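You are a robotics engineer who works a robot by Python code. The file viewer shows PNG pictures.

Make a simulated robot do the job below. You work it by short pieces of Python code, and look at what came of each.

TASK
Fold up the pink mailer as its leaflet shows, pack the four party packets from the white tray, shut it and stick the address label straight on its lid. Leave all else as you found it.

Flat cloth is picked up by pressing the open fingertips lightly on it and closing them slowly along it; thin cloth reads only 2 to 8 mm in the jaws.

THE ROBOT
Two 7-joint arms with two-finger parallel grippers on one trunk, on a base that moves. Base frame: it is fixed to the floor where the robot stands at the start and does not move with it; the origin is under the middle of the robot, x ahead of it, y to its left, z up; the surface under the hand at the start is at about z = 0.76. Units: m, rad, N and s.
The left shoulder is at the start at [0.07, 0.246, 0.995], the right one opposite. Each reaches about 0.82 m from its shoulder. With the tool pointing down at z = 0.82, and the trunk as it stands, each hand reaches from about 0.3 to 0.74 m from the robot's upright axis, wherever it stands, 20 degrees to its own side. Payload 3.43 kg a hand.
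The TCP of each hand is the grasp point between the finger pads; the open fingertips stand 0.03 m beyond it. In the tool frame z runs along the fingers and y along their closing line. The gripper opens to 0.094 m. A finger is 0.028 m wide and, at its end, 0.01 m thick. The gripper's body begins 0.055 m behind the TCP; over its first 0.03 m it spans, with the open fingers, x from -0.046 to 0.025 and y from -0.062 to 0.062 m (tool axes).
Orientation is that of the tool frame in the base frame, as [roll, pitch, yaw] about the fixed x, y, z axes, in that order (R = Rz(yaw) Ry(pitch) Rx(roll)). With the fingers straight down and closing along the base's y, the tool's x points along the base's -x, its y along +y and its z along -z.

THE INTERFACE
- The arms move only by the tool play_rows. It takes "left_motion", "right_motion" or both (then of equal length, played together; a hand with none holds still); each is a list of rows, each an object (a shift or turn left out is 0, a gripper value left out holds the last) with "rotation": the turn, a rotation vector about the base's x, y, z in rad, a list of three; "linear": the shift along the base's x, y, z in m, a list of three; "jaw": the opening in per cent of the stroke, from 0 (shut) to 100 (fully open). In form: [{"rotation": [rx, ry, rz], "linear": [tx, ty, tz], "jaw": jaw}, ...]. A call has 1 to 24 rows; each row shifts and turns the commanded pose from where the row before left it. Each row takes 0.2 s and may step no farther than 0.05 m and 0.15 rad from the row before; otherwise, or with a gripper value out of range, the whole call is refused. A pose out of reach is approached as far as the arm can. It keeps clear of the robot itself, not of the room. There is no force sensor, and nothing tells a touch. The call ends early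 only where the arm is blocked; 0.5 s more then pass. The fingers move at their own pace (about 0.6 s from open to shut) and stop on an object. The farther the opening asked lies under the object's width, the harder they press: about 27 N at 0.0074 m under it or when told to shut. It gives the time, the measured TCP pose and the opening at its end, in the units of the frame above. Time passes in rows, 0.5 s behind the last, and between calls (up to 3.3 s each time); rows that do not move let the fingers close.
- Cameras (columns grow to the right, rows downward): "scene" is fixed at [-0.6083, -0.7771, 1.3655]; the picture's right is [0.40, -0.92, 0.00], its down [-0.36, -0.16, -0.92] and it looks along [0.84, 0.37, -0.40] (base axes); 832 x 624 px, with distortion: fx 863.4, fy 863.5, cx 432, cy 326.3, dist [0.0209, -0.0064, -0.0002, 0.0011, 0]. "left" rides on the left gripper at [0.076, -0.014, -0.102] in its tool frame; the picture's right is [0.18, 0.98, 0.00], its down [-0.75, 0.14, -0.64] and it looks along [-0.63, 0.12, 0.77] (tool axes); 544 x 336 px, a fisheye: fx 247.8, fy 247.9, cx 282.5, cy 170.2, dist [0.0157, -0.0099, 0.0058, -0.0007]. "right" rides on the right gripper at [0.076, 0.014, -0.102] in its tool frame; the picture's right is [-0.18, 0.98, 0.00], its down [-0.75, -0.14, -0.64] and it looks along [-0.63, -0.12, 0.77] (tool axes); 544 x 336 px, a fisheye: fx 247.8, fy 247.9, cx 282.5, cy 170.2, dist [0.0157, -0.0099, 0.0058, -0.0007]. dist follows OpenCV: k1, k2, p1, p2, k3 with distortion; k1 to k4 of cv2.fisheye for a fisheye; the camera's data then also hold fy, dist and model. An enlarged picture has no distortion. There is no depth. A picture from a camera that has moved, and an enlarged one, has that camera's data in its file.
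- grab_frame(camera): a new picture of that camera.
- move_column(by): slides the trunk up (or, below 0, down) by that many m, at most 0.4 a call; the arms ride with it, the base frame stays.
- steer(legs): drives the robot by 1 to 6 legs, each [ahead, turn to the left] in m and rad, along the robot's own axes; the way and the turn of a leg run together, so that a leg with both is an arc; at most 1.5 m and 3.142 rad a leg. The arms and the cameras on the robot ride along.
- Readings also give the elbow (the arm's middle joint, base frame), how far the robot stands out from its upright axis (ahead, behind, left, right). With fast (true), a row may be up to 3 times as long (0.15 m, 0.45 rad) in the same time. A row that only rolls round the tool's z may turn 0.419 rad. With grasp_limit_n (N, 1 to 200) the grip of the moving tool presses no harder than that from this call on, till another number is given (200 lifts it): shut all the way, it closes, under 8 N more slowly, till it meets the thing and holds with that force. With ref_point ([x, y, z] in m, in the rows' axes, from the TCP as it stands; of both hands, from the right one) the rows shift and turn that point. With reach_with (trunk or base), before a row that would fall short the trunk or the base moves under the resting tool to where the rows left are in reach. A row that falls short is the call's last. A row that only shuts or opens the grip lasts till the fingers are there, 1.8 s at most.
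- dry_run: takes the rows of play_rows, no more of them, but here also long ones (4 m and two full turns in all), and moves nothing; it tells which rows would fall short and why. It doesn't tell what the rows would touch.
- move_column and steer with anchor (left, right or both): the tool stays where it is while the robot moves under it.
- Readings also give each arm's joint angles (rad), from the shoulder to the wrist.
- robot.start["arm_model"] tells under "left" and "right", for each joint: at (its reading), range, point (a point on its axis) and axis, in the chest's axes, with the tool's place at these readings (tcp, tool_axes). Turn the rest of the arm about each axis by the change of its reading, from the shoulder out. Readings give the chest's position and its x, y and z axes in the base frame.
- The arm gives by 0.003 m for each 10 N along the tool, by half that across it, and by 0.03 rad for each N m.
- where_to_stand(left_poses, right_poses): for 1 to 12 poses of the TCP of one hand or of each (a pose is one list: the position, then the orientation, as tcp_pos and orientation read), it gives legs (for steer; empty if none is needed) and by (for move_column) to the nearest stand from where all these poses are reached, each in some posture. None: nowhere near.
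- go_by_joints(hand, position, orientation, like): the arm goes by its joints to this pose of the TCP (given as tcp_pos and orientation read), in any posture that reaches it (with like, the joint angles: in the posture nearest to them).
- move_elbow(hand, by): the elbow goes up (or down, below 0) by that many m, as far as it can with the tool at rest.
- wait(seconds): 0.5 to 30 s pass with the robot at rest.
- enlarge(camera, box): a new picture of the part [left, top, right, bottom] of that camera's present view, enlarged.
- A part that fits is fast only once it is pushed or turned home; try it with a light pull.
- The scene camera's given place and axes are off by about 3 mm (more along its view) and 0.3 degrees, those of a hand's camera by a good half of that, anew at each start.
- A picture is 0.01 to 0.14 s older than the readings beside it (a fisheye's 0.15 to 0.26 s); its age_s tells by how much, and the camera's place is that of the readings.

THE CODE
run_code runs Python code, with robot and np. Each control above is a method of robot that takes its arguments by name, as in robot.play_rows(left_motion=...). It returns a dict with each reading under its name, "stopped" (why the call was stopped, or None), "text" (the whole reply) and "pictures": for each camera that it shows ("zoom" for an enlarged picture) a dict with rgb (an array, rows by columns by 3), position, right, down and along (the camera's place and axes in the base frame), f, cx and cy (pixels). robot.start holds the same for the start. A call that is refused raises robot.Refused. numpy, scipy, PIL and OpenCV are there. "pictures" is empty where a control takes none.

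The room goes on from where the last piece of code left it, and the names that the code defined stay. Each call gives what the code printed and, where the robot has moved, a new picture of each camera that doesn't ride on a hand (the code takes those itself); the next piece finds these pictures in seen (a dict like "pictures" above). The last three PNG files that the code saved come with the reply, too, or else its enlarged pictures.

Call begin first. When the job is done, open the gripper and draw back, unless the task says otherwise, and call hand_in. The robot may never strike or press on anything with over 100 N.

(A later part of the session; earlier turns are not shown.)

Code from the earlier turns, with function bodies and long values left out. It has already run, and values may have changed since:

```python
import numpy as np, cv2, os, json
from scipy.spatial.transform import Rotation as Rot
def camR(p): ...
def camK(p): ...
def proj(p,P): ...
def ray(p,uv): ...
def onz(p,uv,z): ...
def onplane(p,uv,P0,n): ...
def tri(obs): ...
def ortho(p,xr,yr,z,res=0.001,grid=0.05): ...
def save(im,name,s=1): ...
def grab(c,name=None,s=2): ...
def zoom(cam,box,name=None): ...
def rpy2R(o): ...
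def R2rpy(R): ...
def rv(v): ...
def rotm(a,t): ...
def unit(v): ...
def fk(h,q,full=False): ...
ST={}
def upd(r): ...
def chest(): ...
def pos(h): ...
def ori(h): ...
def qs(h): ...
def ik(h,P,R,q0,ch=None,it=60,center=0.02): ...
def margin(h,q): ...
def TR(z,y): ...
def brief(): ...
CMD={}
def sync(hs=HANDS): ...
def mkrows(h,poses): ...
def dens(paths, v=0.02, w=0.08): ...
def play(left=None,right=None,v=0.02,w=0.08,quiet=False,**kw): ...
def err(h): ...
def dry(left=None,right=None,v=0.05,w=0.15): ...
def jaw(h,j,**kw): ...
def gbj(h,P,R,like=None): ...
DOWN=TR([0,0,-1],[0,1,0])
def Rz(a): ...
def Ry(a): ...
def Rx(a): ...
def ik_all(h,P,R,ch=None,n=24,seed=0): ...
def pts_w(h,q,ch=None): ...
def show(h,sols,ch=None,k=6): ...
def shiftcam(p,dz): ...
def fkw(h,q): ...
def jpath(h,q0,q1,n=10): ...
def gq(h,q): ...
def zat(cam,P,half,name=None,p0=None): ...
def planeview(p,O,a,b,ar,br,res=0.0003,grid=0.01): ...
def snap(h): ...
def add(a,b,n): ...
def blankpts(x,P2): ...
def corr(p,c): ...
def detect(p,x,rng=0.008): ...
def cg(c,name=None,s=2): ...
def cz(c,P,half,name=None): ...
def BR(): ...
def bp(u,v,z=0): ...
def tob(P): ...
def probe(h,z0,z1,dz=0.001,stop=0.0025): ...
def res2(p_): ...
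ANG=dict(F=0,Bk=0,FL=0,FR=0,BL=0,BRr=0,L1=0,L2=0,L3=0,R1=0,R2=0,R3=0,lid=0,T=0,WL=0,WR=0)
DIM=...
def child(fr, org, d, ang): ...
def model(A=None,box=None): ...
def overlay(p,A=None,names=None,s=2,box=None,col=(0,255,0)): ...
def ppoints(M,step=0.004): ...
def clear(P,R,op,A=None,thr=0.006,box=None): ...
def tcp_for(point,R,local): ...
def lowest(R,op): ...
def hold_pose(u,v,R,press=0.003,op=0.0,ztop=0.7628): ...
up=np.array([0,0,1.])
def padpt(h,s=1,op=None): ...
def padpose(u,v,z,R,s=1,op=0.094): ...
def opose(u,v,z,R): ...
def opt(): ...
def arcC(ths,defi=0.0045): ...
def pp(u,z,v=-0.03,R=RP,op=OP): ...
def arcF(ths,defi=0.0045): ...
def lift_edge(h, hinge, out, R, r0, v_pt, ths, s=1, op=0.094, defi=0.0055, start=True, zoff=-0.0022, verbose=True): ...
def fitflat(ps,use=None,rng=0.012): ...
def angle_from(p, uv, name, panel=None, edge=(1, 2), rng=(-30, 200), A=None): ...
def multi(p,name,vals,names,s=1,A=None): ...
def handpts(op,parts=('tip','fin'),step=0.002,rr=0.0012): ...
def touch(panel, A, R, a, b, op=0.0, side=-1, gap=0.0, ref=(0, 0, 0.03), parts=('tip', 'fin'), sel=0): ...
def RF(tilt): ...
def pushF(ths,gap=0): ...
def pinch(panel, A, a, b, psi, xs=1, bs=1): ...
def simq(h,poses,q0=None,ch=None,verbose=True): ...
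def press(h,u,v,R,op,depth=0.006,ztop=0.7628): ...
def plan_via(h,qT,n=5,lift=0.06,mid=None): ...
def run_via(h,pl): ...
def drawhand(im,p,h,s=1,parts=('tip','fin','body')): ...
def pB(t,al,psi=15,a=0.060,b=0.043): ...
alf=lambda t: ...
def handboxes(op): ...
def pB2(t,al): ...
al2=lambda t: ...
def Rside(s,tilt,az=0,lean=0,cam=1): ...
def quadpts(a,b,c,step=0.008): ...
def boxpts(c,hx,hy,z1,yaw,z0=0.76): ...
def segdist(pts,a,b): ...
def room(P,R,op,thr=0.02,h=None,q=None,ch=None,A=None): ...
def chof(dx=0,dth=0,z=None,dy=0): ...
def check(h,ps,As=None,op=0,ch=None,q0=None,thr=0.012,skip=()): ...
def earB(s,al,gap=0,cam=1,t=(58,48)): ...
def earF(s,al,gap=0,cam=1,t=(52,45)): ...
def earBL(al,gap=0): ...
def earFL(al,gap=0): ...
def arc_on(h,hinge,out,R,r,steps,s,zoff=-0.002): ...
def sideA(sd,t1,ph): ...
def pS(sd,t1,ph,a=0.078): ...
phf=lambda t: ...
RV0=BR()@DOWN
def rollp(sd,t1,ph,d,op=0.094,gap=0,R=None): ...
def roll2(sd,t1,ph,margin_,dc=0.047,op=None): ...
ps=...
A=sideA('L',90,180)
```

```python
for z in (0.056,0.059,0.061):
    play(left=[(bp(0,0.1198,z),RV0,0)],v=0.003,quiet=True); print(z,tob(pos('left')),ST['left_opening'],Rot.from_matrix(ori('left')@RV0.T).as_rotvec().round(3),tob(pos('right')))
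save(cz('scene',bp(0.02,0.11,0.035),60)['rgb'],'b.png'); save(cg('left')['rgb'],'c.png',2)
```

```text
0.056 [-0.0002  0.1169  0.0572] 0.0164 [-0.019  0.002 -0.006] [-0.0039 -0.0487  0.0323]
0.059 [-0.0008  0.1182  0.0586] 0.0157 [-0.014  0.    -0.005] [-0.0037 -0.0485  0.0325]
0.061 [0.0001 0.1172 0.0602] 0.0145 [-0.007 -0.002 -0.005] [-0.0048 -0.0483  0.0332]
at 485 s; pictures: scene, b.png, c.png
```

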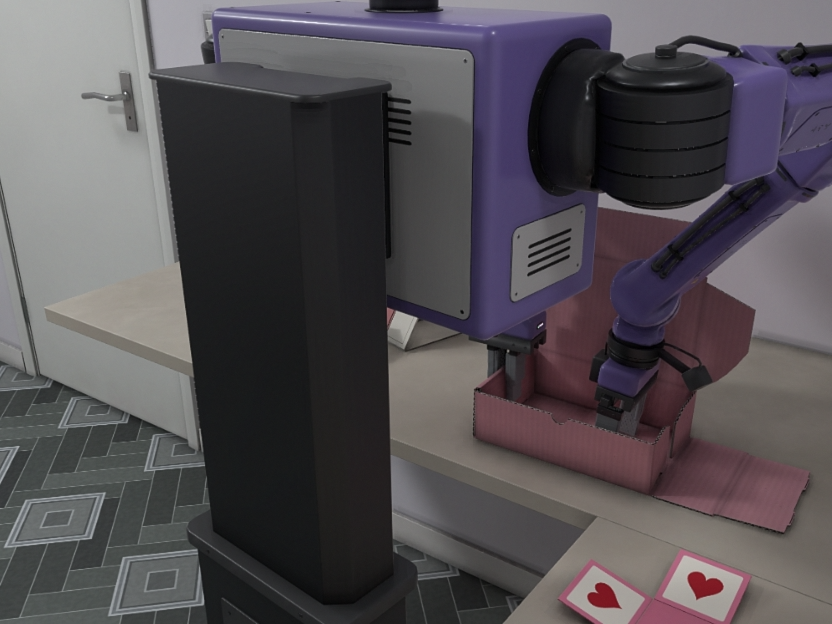

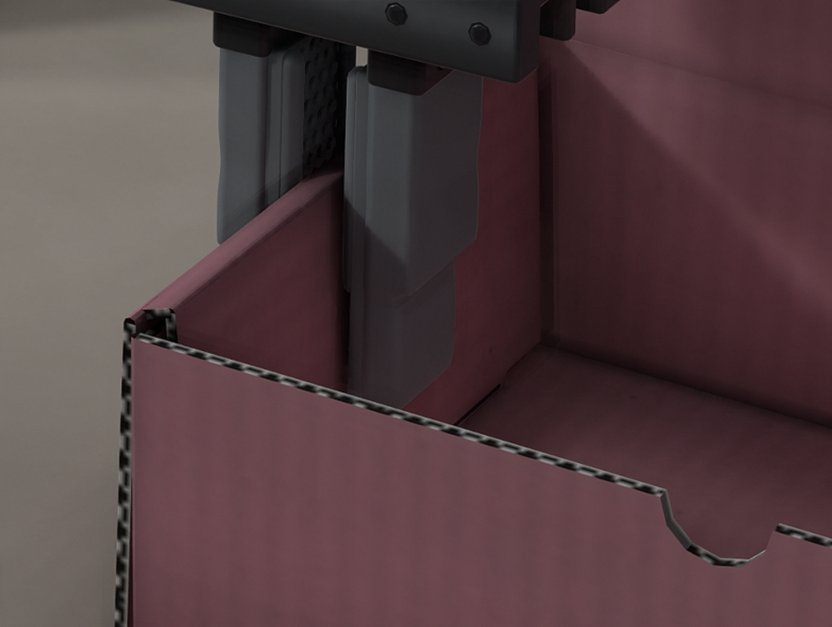

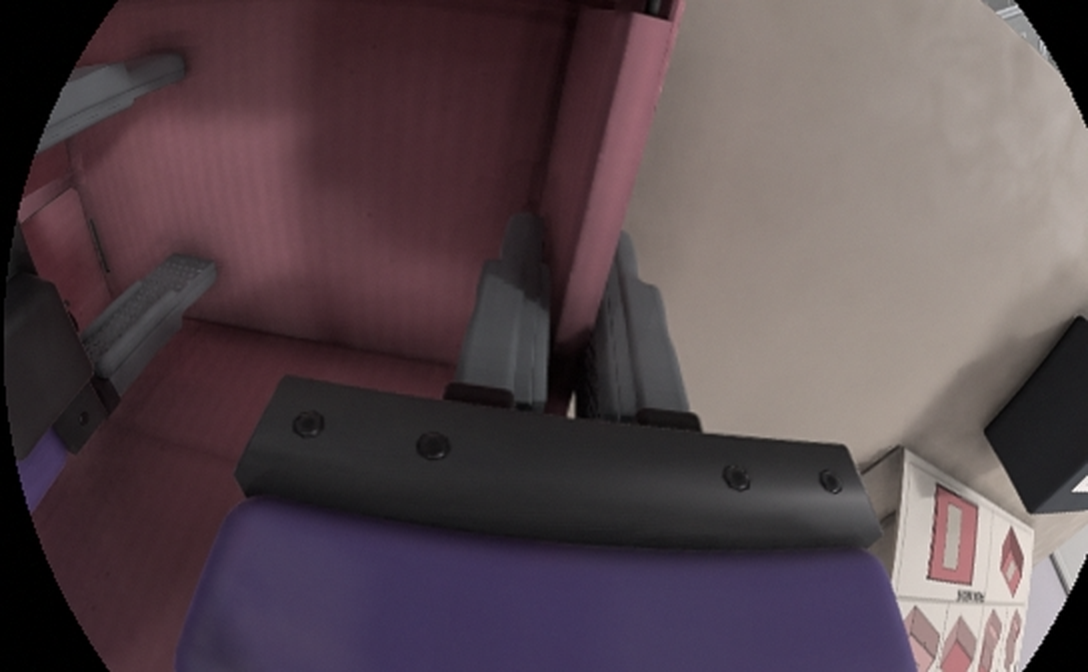

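```python
piv=bp(0,0.1198,0.074)
for dl in (2,4,6):
    Rt=BR()@Rx(dl)@DOWN; P=piv+Rt[:,2]*(0.074-0.060)
    play(left=[(P,Rt,0)],v=0.003,w=0.02,quiet=True); print(dl,tob(pos('left')),ST['left_opening'],Rot.from_matrix(ori('left')@RV0.T).as_rotvec().round(3),tob(pos('right')))
save(cz('scene',bp(0.02,0.11,0.035),60)['rgb'],'b.png'); save(cz('left',bp(-0.03,0.115,0.02),90)['rgb'],'c.png')
```

```text
2 [0.0001 0.1171 0.06  ] 0.0143 [ 0.016 -0.004 -0.008] [-0.0048 -0.0482  0.0331]
4 [-0.      0.1176  0.0602] 0.0139 [ 0.045 -0.008 -0.008] [-0.0048 -0.0481  0.0331]
6 [-0.0009  0.1197  0.0593] 0.0143 [ 0.074 -0.013 -0.006] [-0.0049 -0.0481  0.0332]
at 487 s; pictures: scene, b.png, c.png
```

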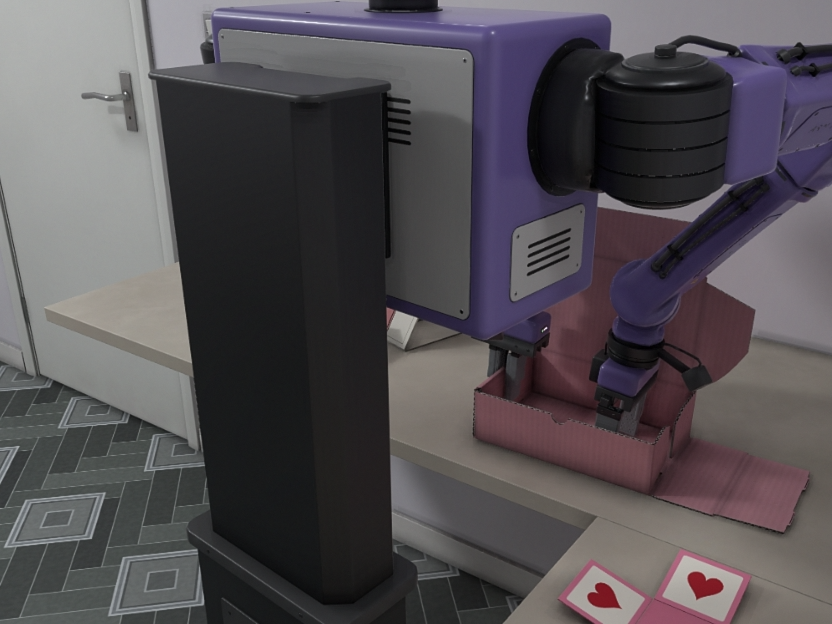

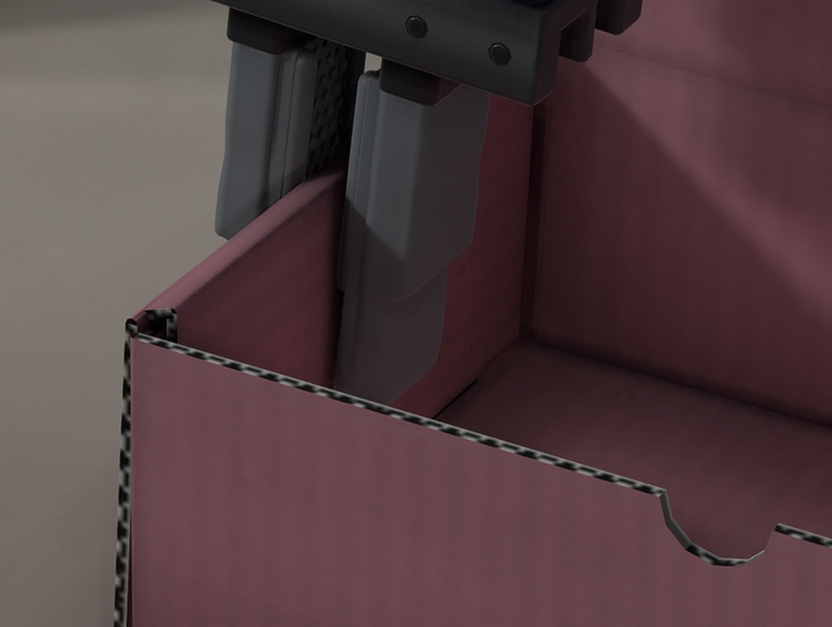

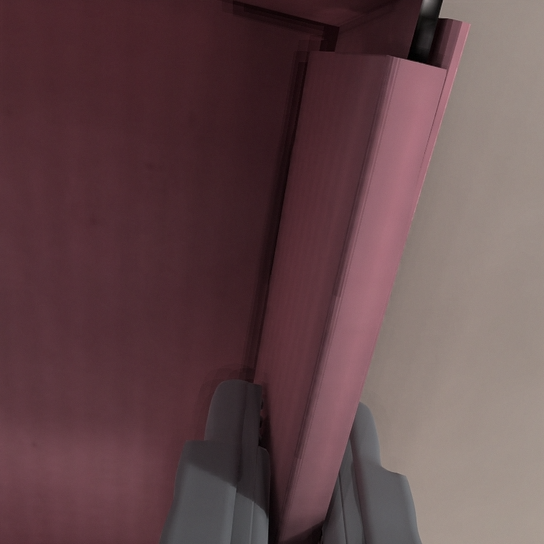

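```python
zz=cz('scene',bp(0.02,0.11,0.035),60)
print('foot before',tob(onplane(zz,(521,338),bp(0.073,0,0),BR()[:,0])[0]))
Pc,Rc=CMD['left']
for dz in (0.003,0.006):
    play(left=[(Pc-up*dz,Rc,0)],v=0.002,quiet=True); print(dz,tob(pos('left')),ST['left_opening'],Rot.from_matrix(ori('left')@RV0.T).as_rotvec().round(3),tob(pos('right')))
zz=cz('scene',bp(0.02,0.11,0.035),60); save(zz['rgb'],'b.png'); save(cz('left',bp(-0.03,0.115,0.02),90)['rgb'],'c.png')
z2=cz('scene',bp(0.055,0.115,0.005),25); save(np.clip(z2['rgb']*2.0,0,255).astype(np.uint8),'a.png')
```

```text
foot before [0.073  0.1123 0.006 ]
0.003 [-0.      0.1205  0.0573] 0.0143 [ 0.072 -0.015 -0.006] [-0.0045 -0.0487  0.0326]
STOPPED stopped in row 2 (right hand): the arm was blocked; the commanded pose is now the measured one
t: 488.7
left_tcp_pos: [0.4174, -0.4444, 0.819]
left_orientation: [3.072, 0.002, 2.984]
left_opening: 0.0137
left_joint angles: [1.702, 0.234, 0.719, 1.983, -1.532, -0.977, 2.187]
left_elbow: [0.5065, -0.2449, 1.2547]
right_tcp_pos: [0.3896, -0.6093, 0.7931]
right_orientation: [-3.14, 0.095, -1.718]
right_opening: 0.0799
right_joint angles: [1.679, 0.305, 0.639, 1.915, -1.644, -0.696, 0.122]
right_elbow: [0.3163, -0.8283, 1.2449]
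left joints allow a turn about the tool's z of: [5.061, -1.047]
trunk travel left (down, up): [-0.819, 0.021]
robot x, y, heading: [0.0784, -0.4197, -0.307]
stands out: [0.427, 0.272, 0.363, 0.387]
chest position: [0.0776, -0.4193, 1.2379]
chest axes: [[0.9533, -0.3021, -0.0003], [0.3021, 0.9533, -0.0003], [0.0004, 0.0002, 1.0]]
stopped in row 2 (right hand): the arm was blocked; the commanded pose is now the measured one
left cmd [ 0.4181 -0.4423  0.8155] at [ 0.4174 -0.4444  0.819 ]
0.006 [-0.0004  0.1191  0.0576] 0.0137 [ 0.068 -0.013 -0.009] [-0.0035 -0.0481  0.0317]
at 489 s; pictures: scene, b.png, c.png, a.png
```

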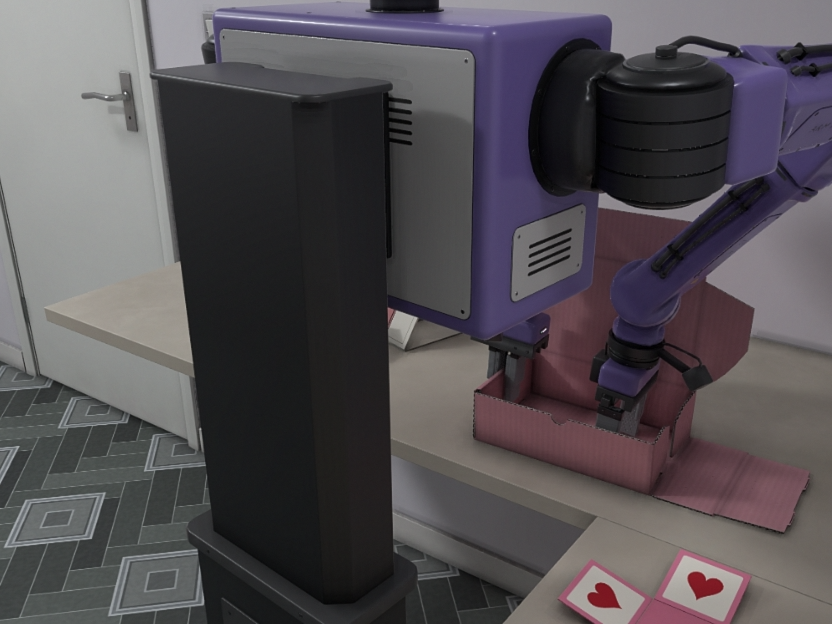

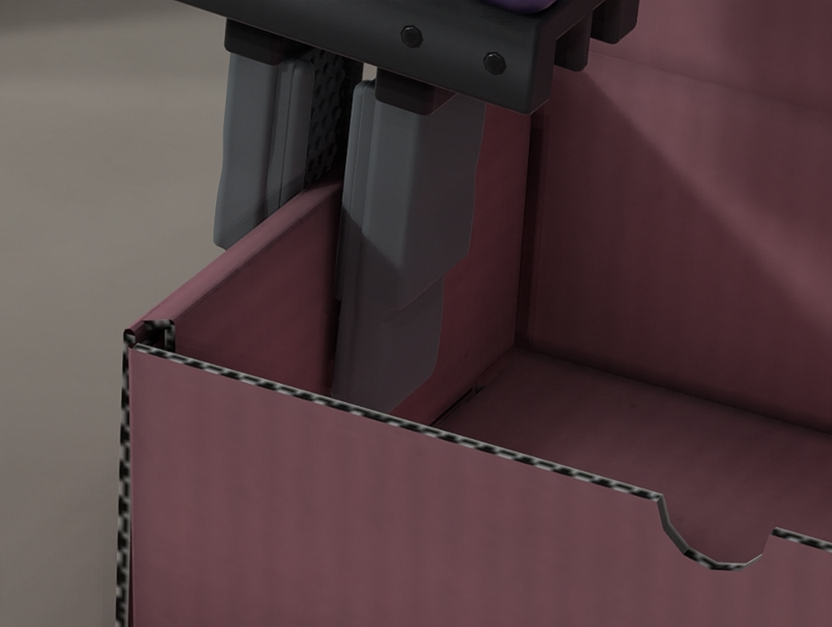

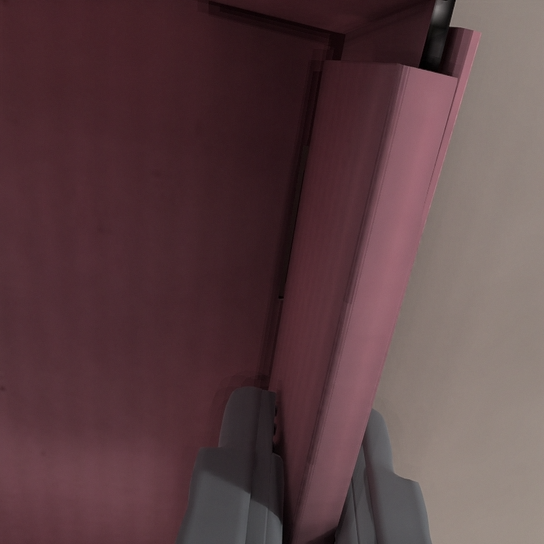

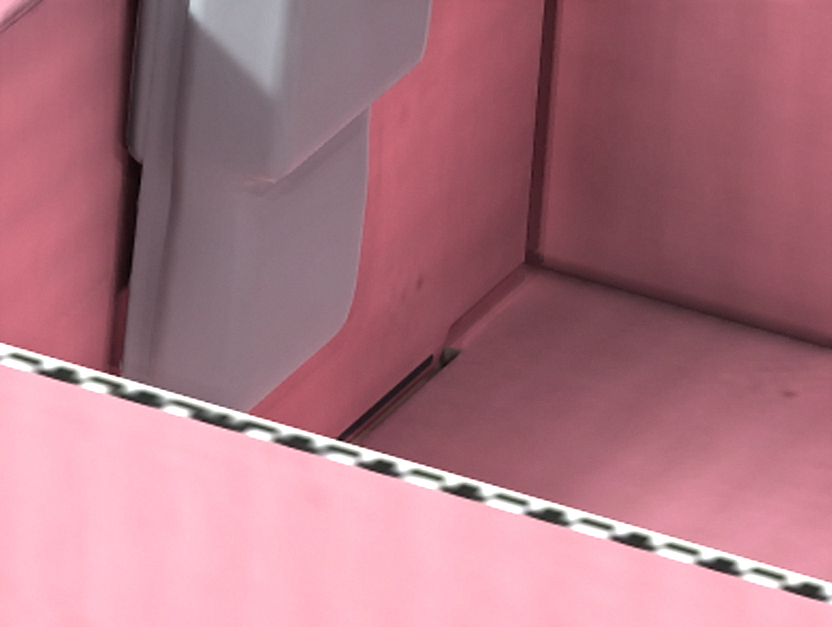

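```python
sync()
print(tob(pos('left')),Rot.from_matrix(ori('left')@RV0.T).as_rotvec())
Pr,Rr=CMD['right']; Rt=BR()@Rx(4.5)@DOWN; P=piv+Rt[:,2]*(0.074-0.056)
play(left=[(P,Rt,0)],right=[(Pr-up*0.004,Rr)],v=0.002,w=0.02)
play(left=[(P,Rt,0),(P,Rt,0),(P,Rt,0)],grasp_limit_n=10)
print(tob(pos('left')),ST['left_opening'])
def bright(p,name,g=2.0): save(np.clip(p['rgb']*g,0,255).astype(np.uint8),name)
bright(cz('scene',bp(0.055,0.115,0.005),25),'a.png'); save(cz('scene',bp(0.02,0.11,0.035),60)['rgb'],'b.png')
```

```text
[-0.0004  0.1191  0.0576] [ 0.0685 -0.0126 -0.0087]
left at [ 0.4169 -0.4443  0.8188] err mm [-1.2 -1.9  1.3] rot [-0.013 -0.001 -0.006] open 0.0136 qm 0.53
right at [ 0.3895 -0.609   0.7929] err mm [-0.1  0.3  3.8] rot [ 0.002 -0.    -0.   ] open 0.0799 qm 0.6
left at [ 0.417  -0.4439  0.8187] err mm [-1.1 -1.5  1.2] rot [-0.005 -0.    -0.002] open 0.0145 qm 0.54
[-0.0009  0.1195  0.0573] 0.0145
at 490 s; pictures: scene, a.png, b.png
```

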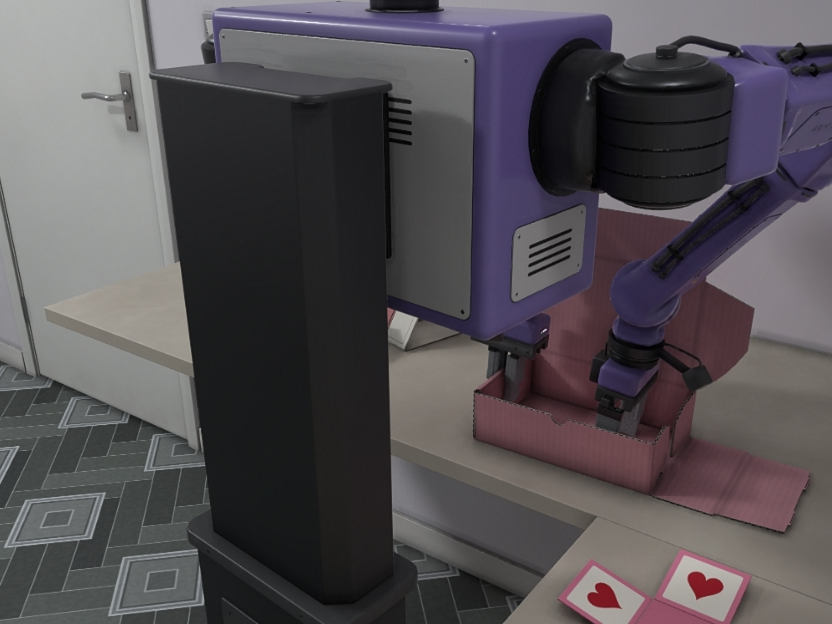

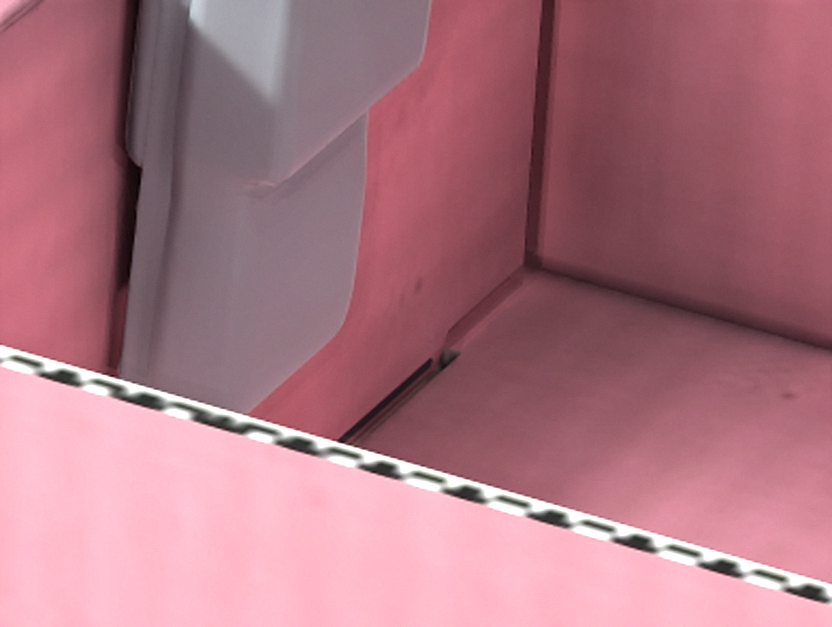

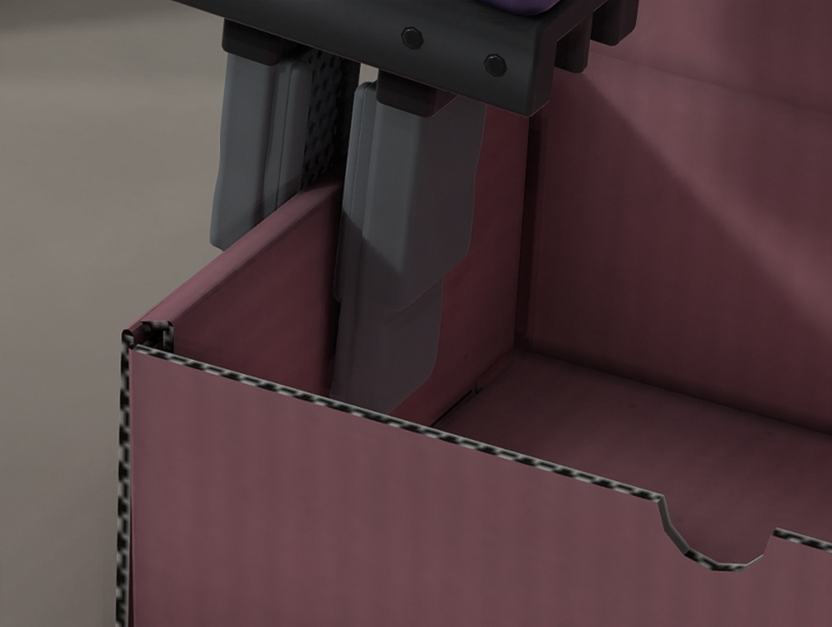

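```python
for z in (0.053,0.050,0.047,0.044):
    P=piv+Rt[:,2]*(0.074-z)
    ok=play(left=[(P,Rt,0)],v=0.002,quiet=True); print(z,tob(pos('left')),ST['left_opening'])
    if not ok or tob(pos('left'))[2]-z>0.0075: break
bright(cz('scene',bp(0.055,0.115,0.005),25),'a.png'); save(cz('scene',bp(0.02,0.11,0.035),60)['rgb'],'b.png')
```

```text
0.053 [-0.0002  0.12    0.0565] 0.0147
0.05 [0.0001 0.1197 0.0544] 0.015
0.047 [-0.0003  0.1209  0.0515] 0.015
0.044 [0.0005 0.1198 0.0485] 0.0151
at 493 s; pictures: scene, a.png, b.png
```

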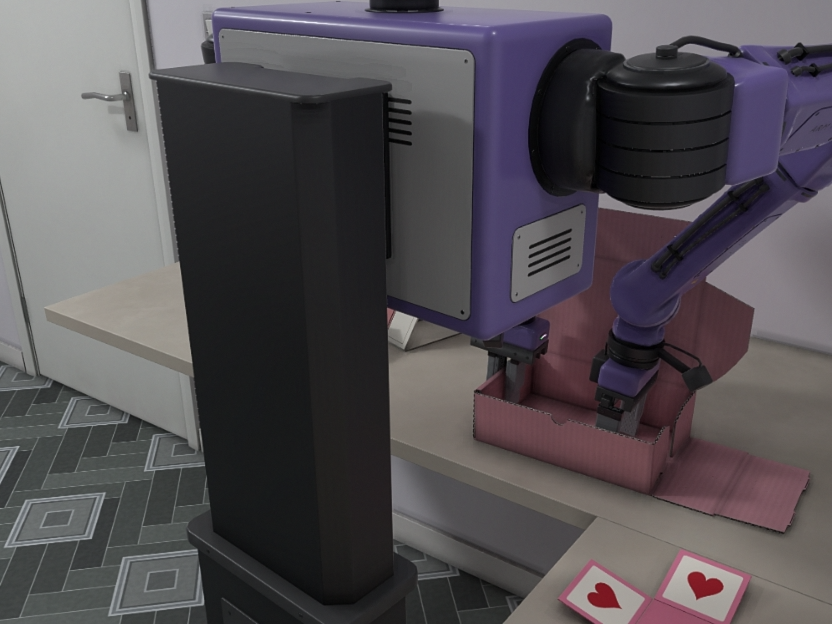

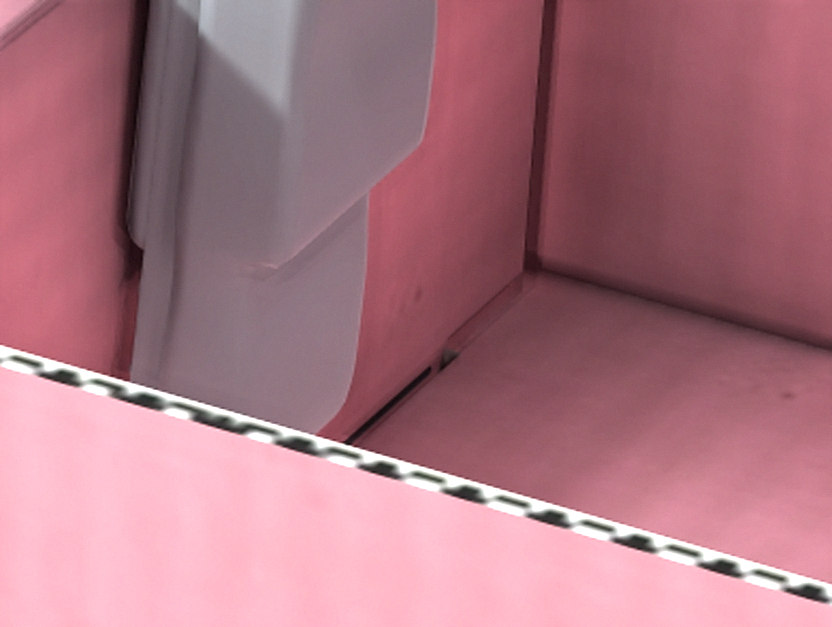

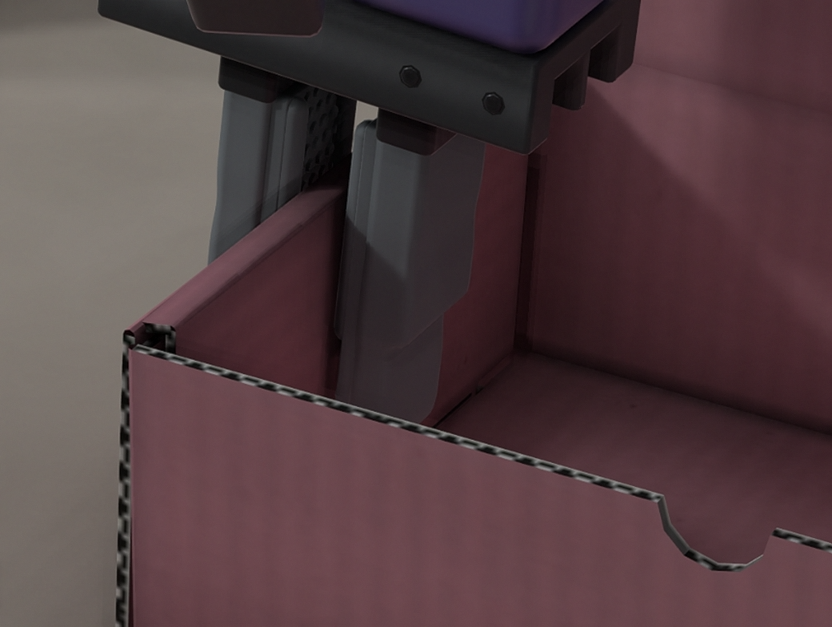

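```python
Rt=BR()@Rx(3)@DOWN
for z in (0.042,0.039,0.036,0.034):
    P=piv+Rt[:,2]*(0.074-z)
    ok=play(left=[(P,Rt,0)],v=0.002,quiet=True,grasp_limit_n=16); print(z,tob(pos('left')),ST['left_opening'])
    if not ok or tob(pos('left'))[2]-z>0.009: break
bright(cz('scene',bp(0.055,0.115,0.005),25),'a.png'); save(cz('scene',bp(-0.06,0.12,0.06),30)['rgb'],'b.png'); bright(cz('left',bp(-0.04,0.115,0.0),50),'c.png')
```

```text
0.042 [-0.0006  0.1207  0.0486] 0.0145
0.039 [-0.0002  0.1198  0.0463] 0.0145
0.036 [-0.0006  0.1189  0.0415] 0.0146
0.034 [-0.0007  0.1196  0.041 ] 0.0145
at 496 s; pictures: scene, a.png, b.png, c.png
```

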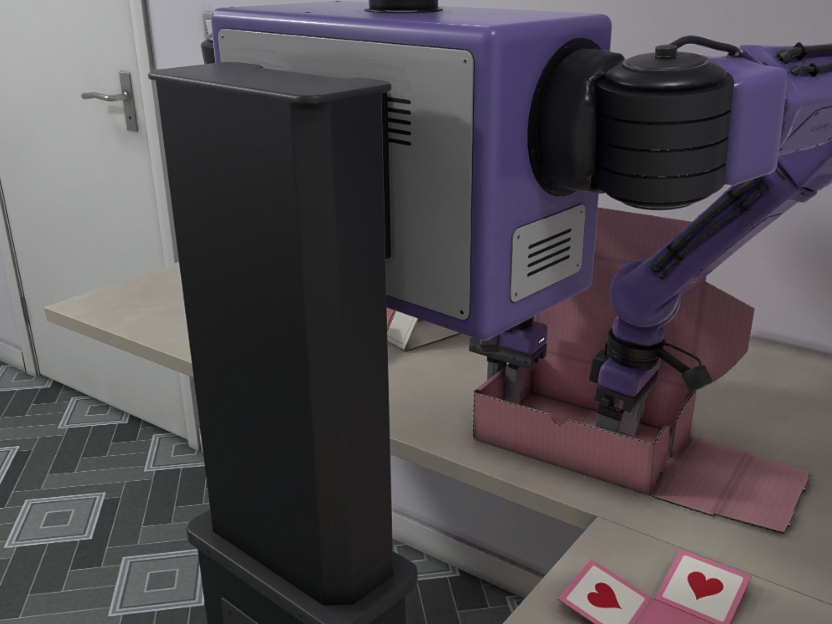

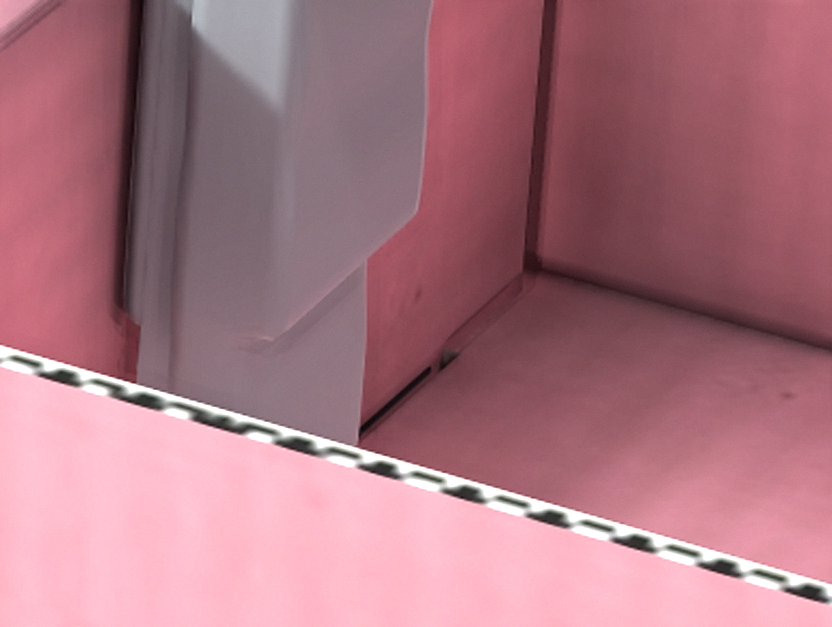

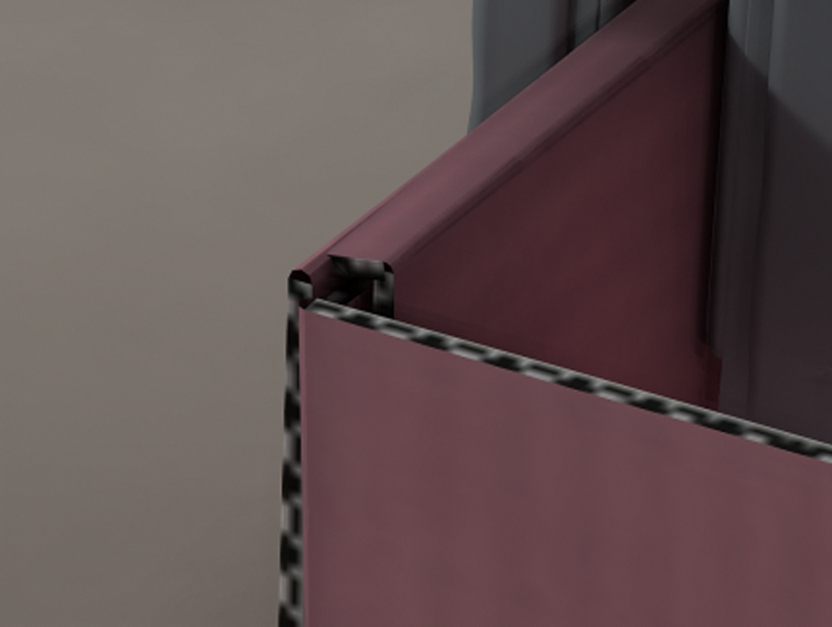

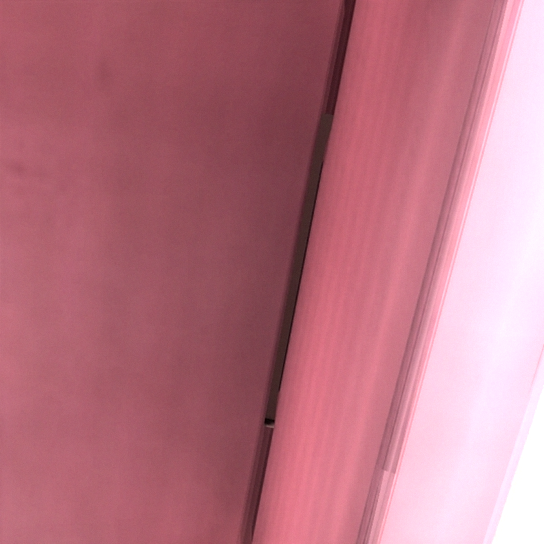

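```python
P=bp(0,0.1195,0.041)
play(left=[(P,RV0,0)],v=0.003,quiet=True,grasp_limit_n=8); print(tob(pos('left')),ST['left_opening'])
for op in (0.019,0.024,0.034):
    play(left=[(P,RV0,op/0.094*100),(P,RV0,op/0.094*100)],quiet=True,grasp_limit_n=200); print(op,ST['left_opening'])
upd(robot.wait(seconds=1))
bright(cz('scene',bp(0.055,0.115,0.005),25),'a.png'); save(cz('scene',bp(0.0,0.11,0.045),65)['rgb'],'b.png'); bright(cg('left'),'c.png',1.5)
```

```text
[-0.0009  0.1194  0.0407] 0.0137
0.019 0.0191
0.024 0.0238
0.034 0.034
at 502 s; pictures: scene, a.png, b.png, c.png
```

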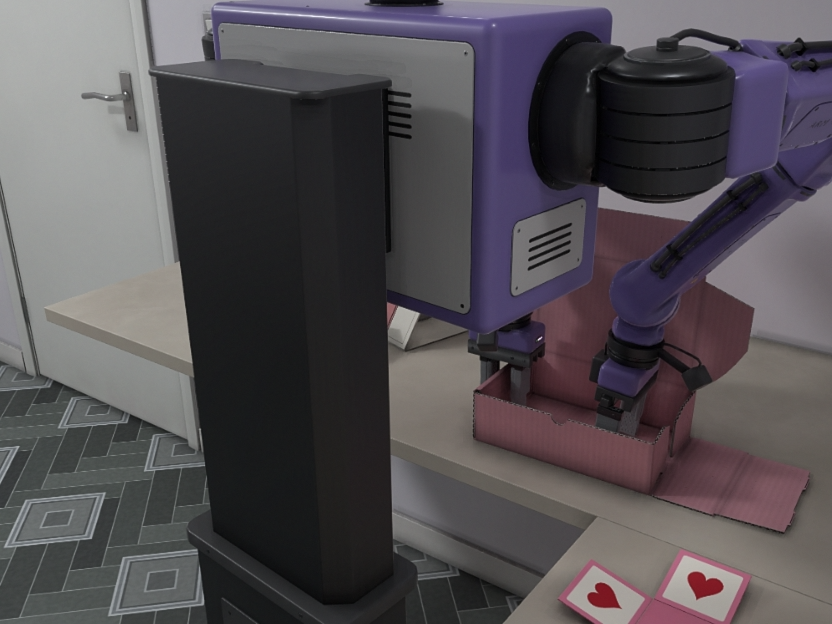

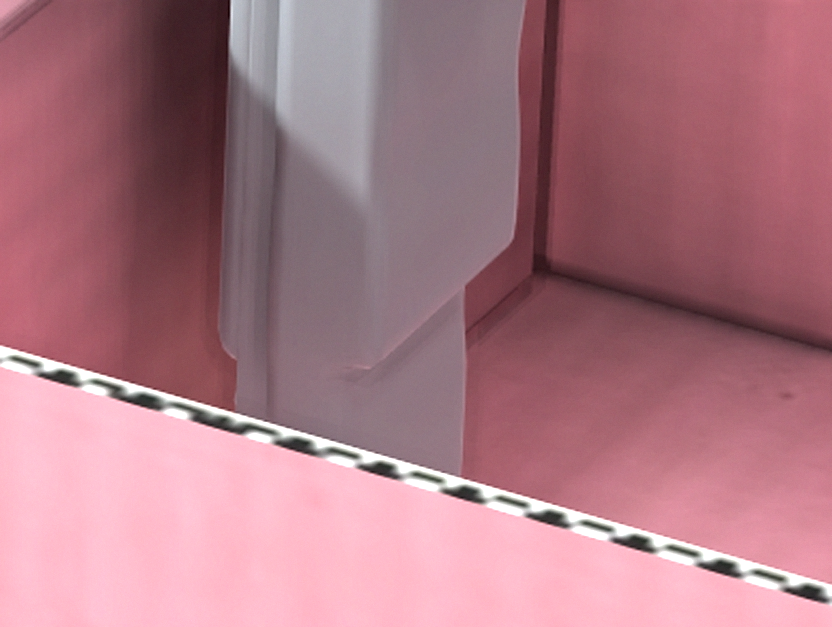

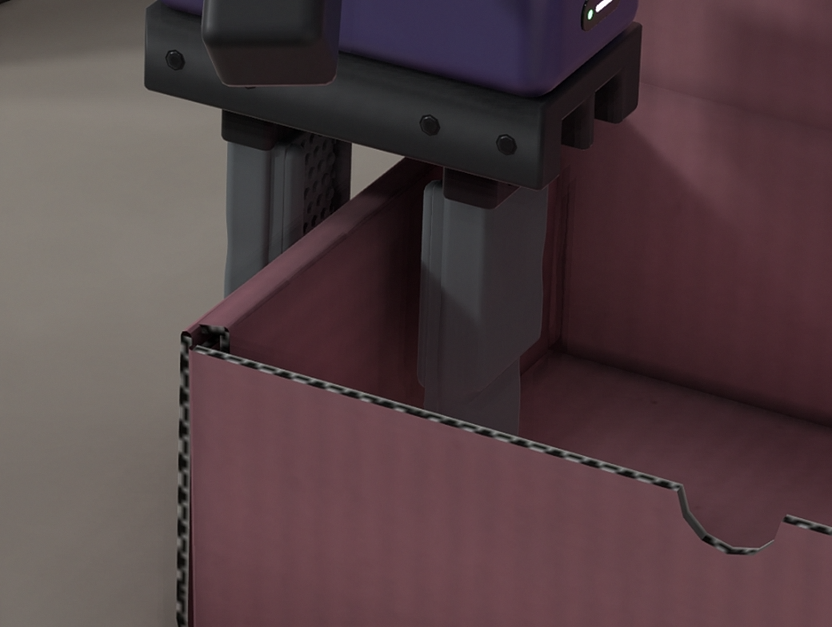

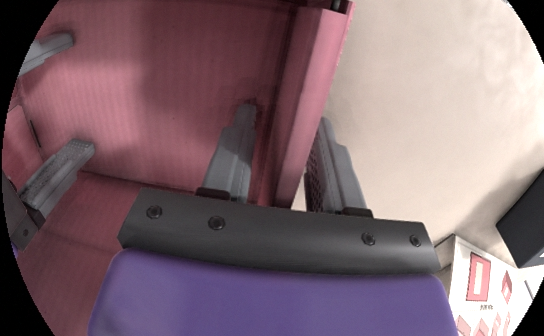

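```python
ANG.update(L1=89,L2=80,L3=101)
play(left=[(bp(0,0.1195,0.115),RV0)],v=0.012); jaw('left',0)
upd(robot.wait(seconds=0.5)); bright(cz('scene',bp(0.045,0.115,0.005),25),'a.png')
play(left=[(bp(0,0.114,0.108),RV0)],v=0.005)
log=probe('left',0.7614+0.107,0.7614+0.095,dz=0.0015,stop=0.0055)
bright(cz('scene',bp(0.045,0.115,0.005),25),'b.png')
play(left=[(bp(0,0.114,0.125),RV0)],v=0.005); upd(robot.wait(seconds=0.5))
bright(cz('scene',bp(0.045,0.115,0.005),25),'c.png')
```

```text
left at [ 0.4181 -0.4437  0.877 ] err mm [0.2 0.4 0.6] rot [ 0.006 -0.002  0.   ] open 0.034 qm 0.4
left open 0.0 None
left at [ 0.4178 -0.4487  0.8699] err mm [0.7 0.8 0.5] rot [ 0.007 -0.001  0.001] open 0.0 qm 0.42
[(0.8684, 0.8681), (0.8669, 0.8671), (0.8654, 0.8669), (0.8639, 0.8668), (0.8624, 0.8666), (0.8609, 0.8667)]
left at [ 0.4163 -0.4483  0.8854] err mm [-0.8  1.2 -1. ] rot [ 0.004 -0.003 -0.001] open 0.0 qm 0.38
at 511 s; pictures: scene, a.png, b.png, c.png
```

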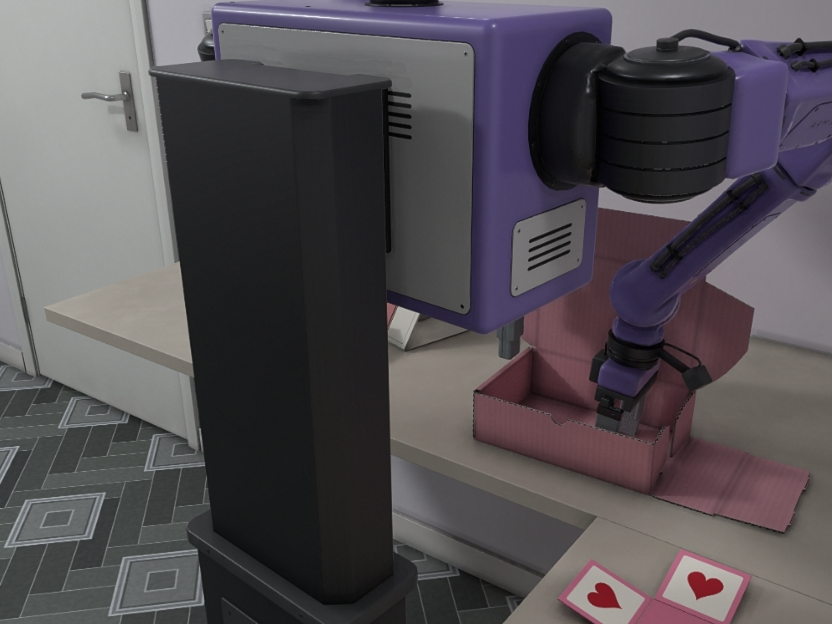

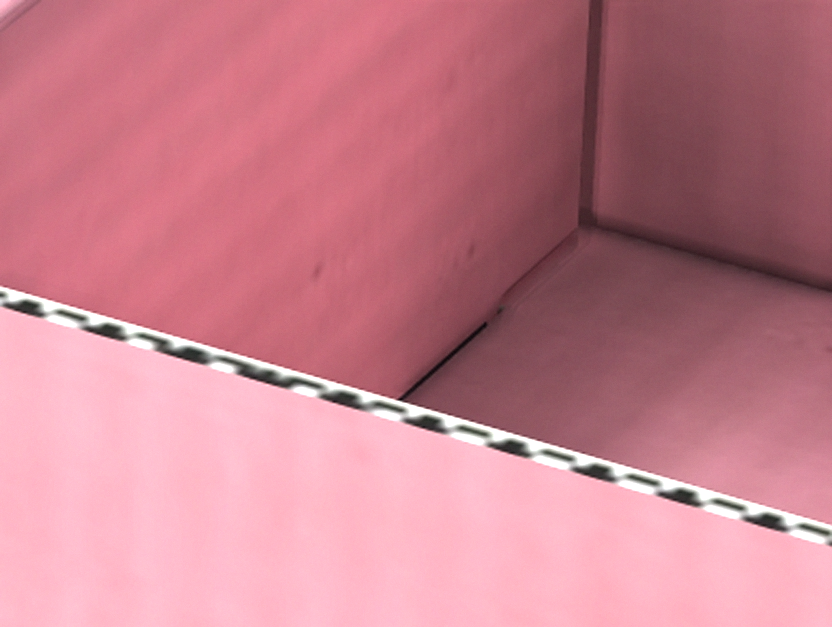

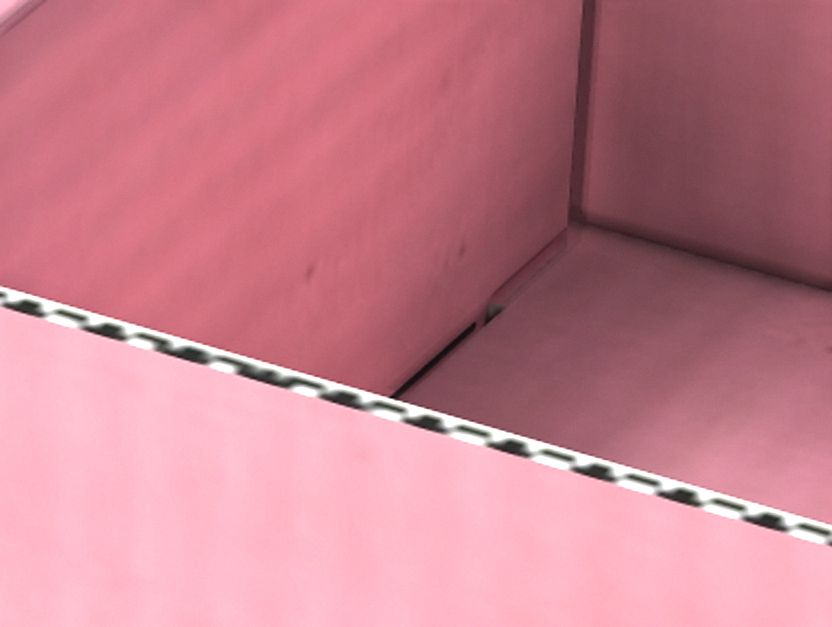

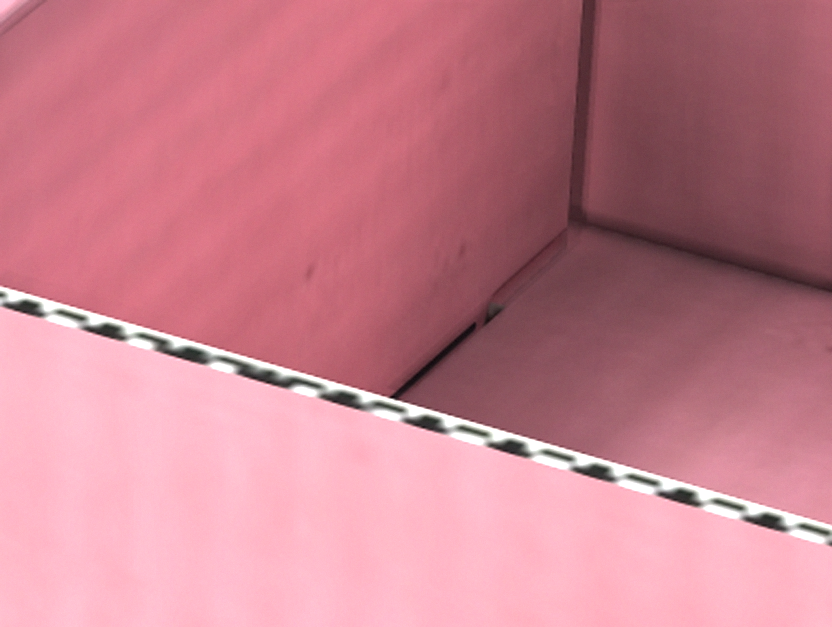

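```python
Pr,Rr=CMD['right']
RRv=BR()@Rx(2.5)@DOWN
play(right=[(Pr+up*0.03,Rr),(bp(-0.01,-0.06,0.135),Rr),(bp(-0.01,-0.22,0.125),BR()@Rz(45)@DOWN,100),(bp(0,-0.236,0.09),RRv)],v=0.015,w=0.12)
RLh=Rside(1,6,cam=-1)
Ph=hold_pose(-0.005,0.045,RLh,press=0,op=0.08); print(clear(Ph,RLh,0.08,thr=0.02))
pth=[(bp(-0.015,0.10,0.13),BR()@Rz(-45)@DOWN,85),(Ph+up*0.095,RLh),(Ph+up*0.03,RLh)]
check('left',pth,op=0.08,thr=0.02); r=dry(left=pth)
if 'every row' in r['text']:
    play(left=pth,v=0.015,w=0.12); press('left',-0.005,0.045,RLh,0.08,depth=0.006)
upd(robot.wait(seconds=0.5))
zs=cz('scene',bp(0.0,-0.1,0.03),180); pr=cg('right'); pl=cg('left')
save(overlay(zs,s=1),'a.png'); save(overlay(pr),'b.png'); save(overlay(pl),'c.png'); brief()
```

```text
right at [ 0.3634 -0.7954  0.8527] err mm [-1.8  0.2  1.3] rot [ 0.007 -0.006  0.001] open 0.0939 qm 0.47
['base:tip:0.2', 'F:fin:19.2', 'table:tip:2.8']
0 None [-0.015  0.1    0.13 ] q [ 1.82  0.31  0.83  2.14 -1.46 -1.04  1.45] m 0.37  [] []
1 None [-0.005  0.048  0.128] q [ 1.72  0.27  0.93  2.03 -1.49 -1.02  0.64] m 0.48  [] []
2 None [-0.005  0.048  0.063] q [ 1.57  0.21  0.86  1.89 -1.64 -0.94  0.64] m 0.61  [] ['mailer:arm:20']
every row is in reach
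left at [ 0.4025 -0.5147  0.8227] err mm [ 0.1 -0.8 -1.4] rot [ 0.007 -0.009  0.004] open 0.0802 qm 0.61
left press err [-0.1 -0.6  5.4] z vs nominal -0.6
left [ 0.4023 -0.5145  0.7935] z [-0.01 -0.1  -1.  ] y [ 0.99 -0.15  0.  ] open 0.08 q [ 1.5   0.17  0.82  1.8  -1.69 -0.89  0.63] elb [ 0.5  -0.27  1.21]
right [ 0.3631 -0.7952  0.8527] z [ 0.01  0.05 -1.  ] y [0.15 0.99 0.05] open 0.0939 q [ 2.03  0.74  0.3   2.03 -1.45 -0.63  1.08] elb [ 0.21 -0.92  1.32]
t 523.8 base [0.0784, -0.4197, -0.307] chest [0.078, -0.4189, 1.25] stopped None
at 524 s; pictures: scene, a.png, b.png, c.png
```

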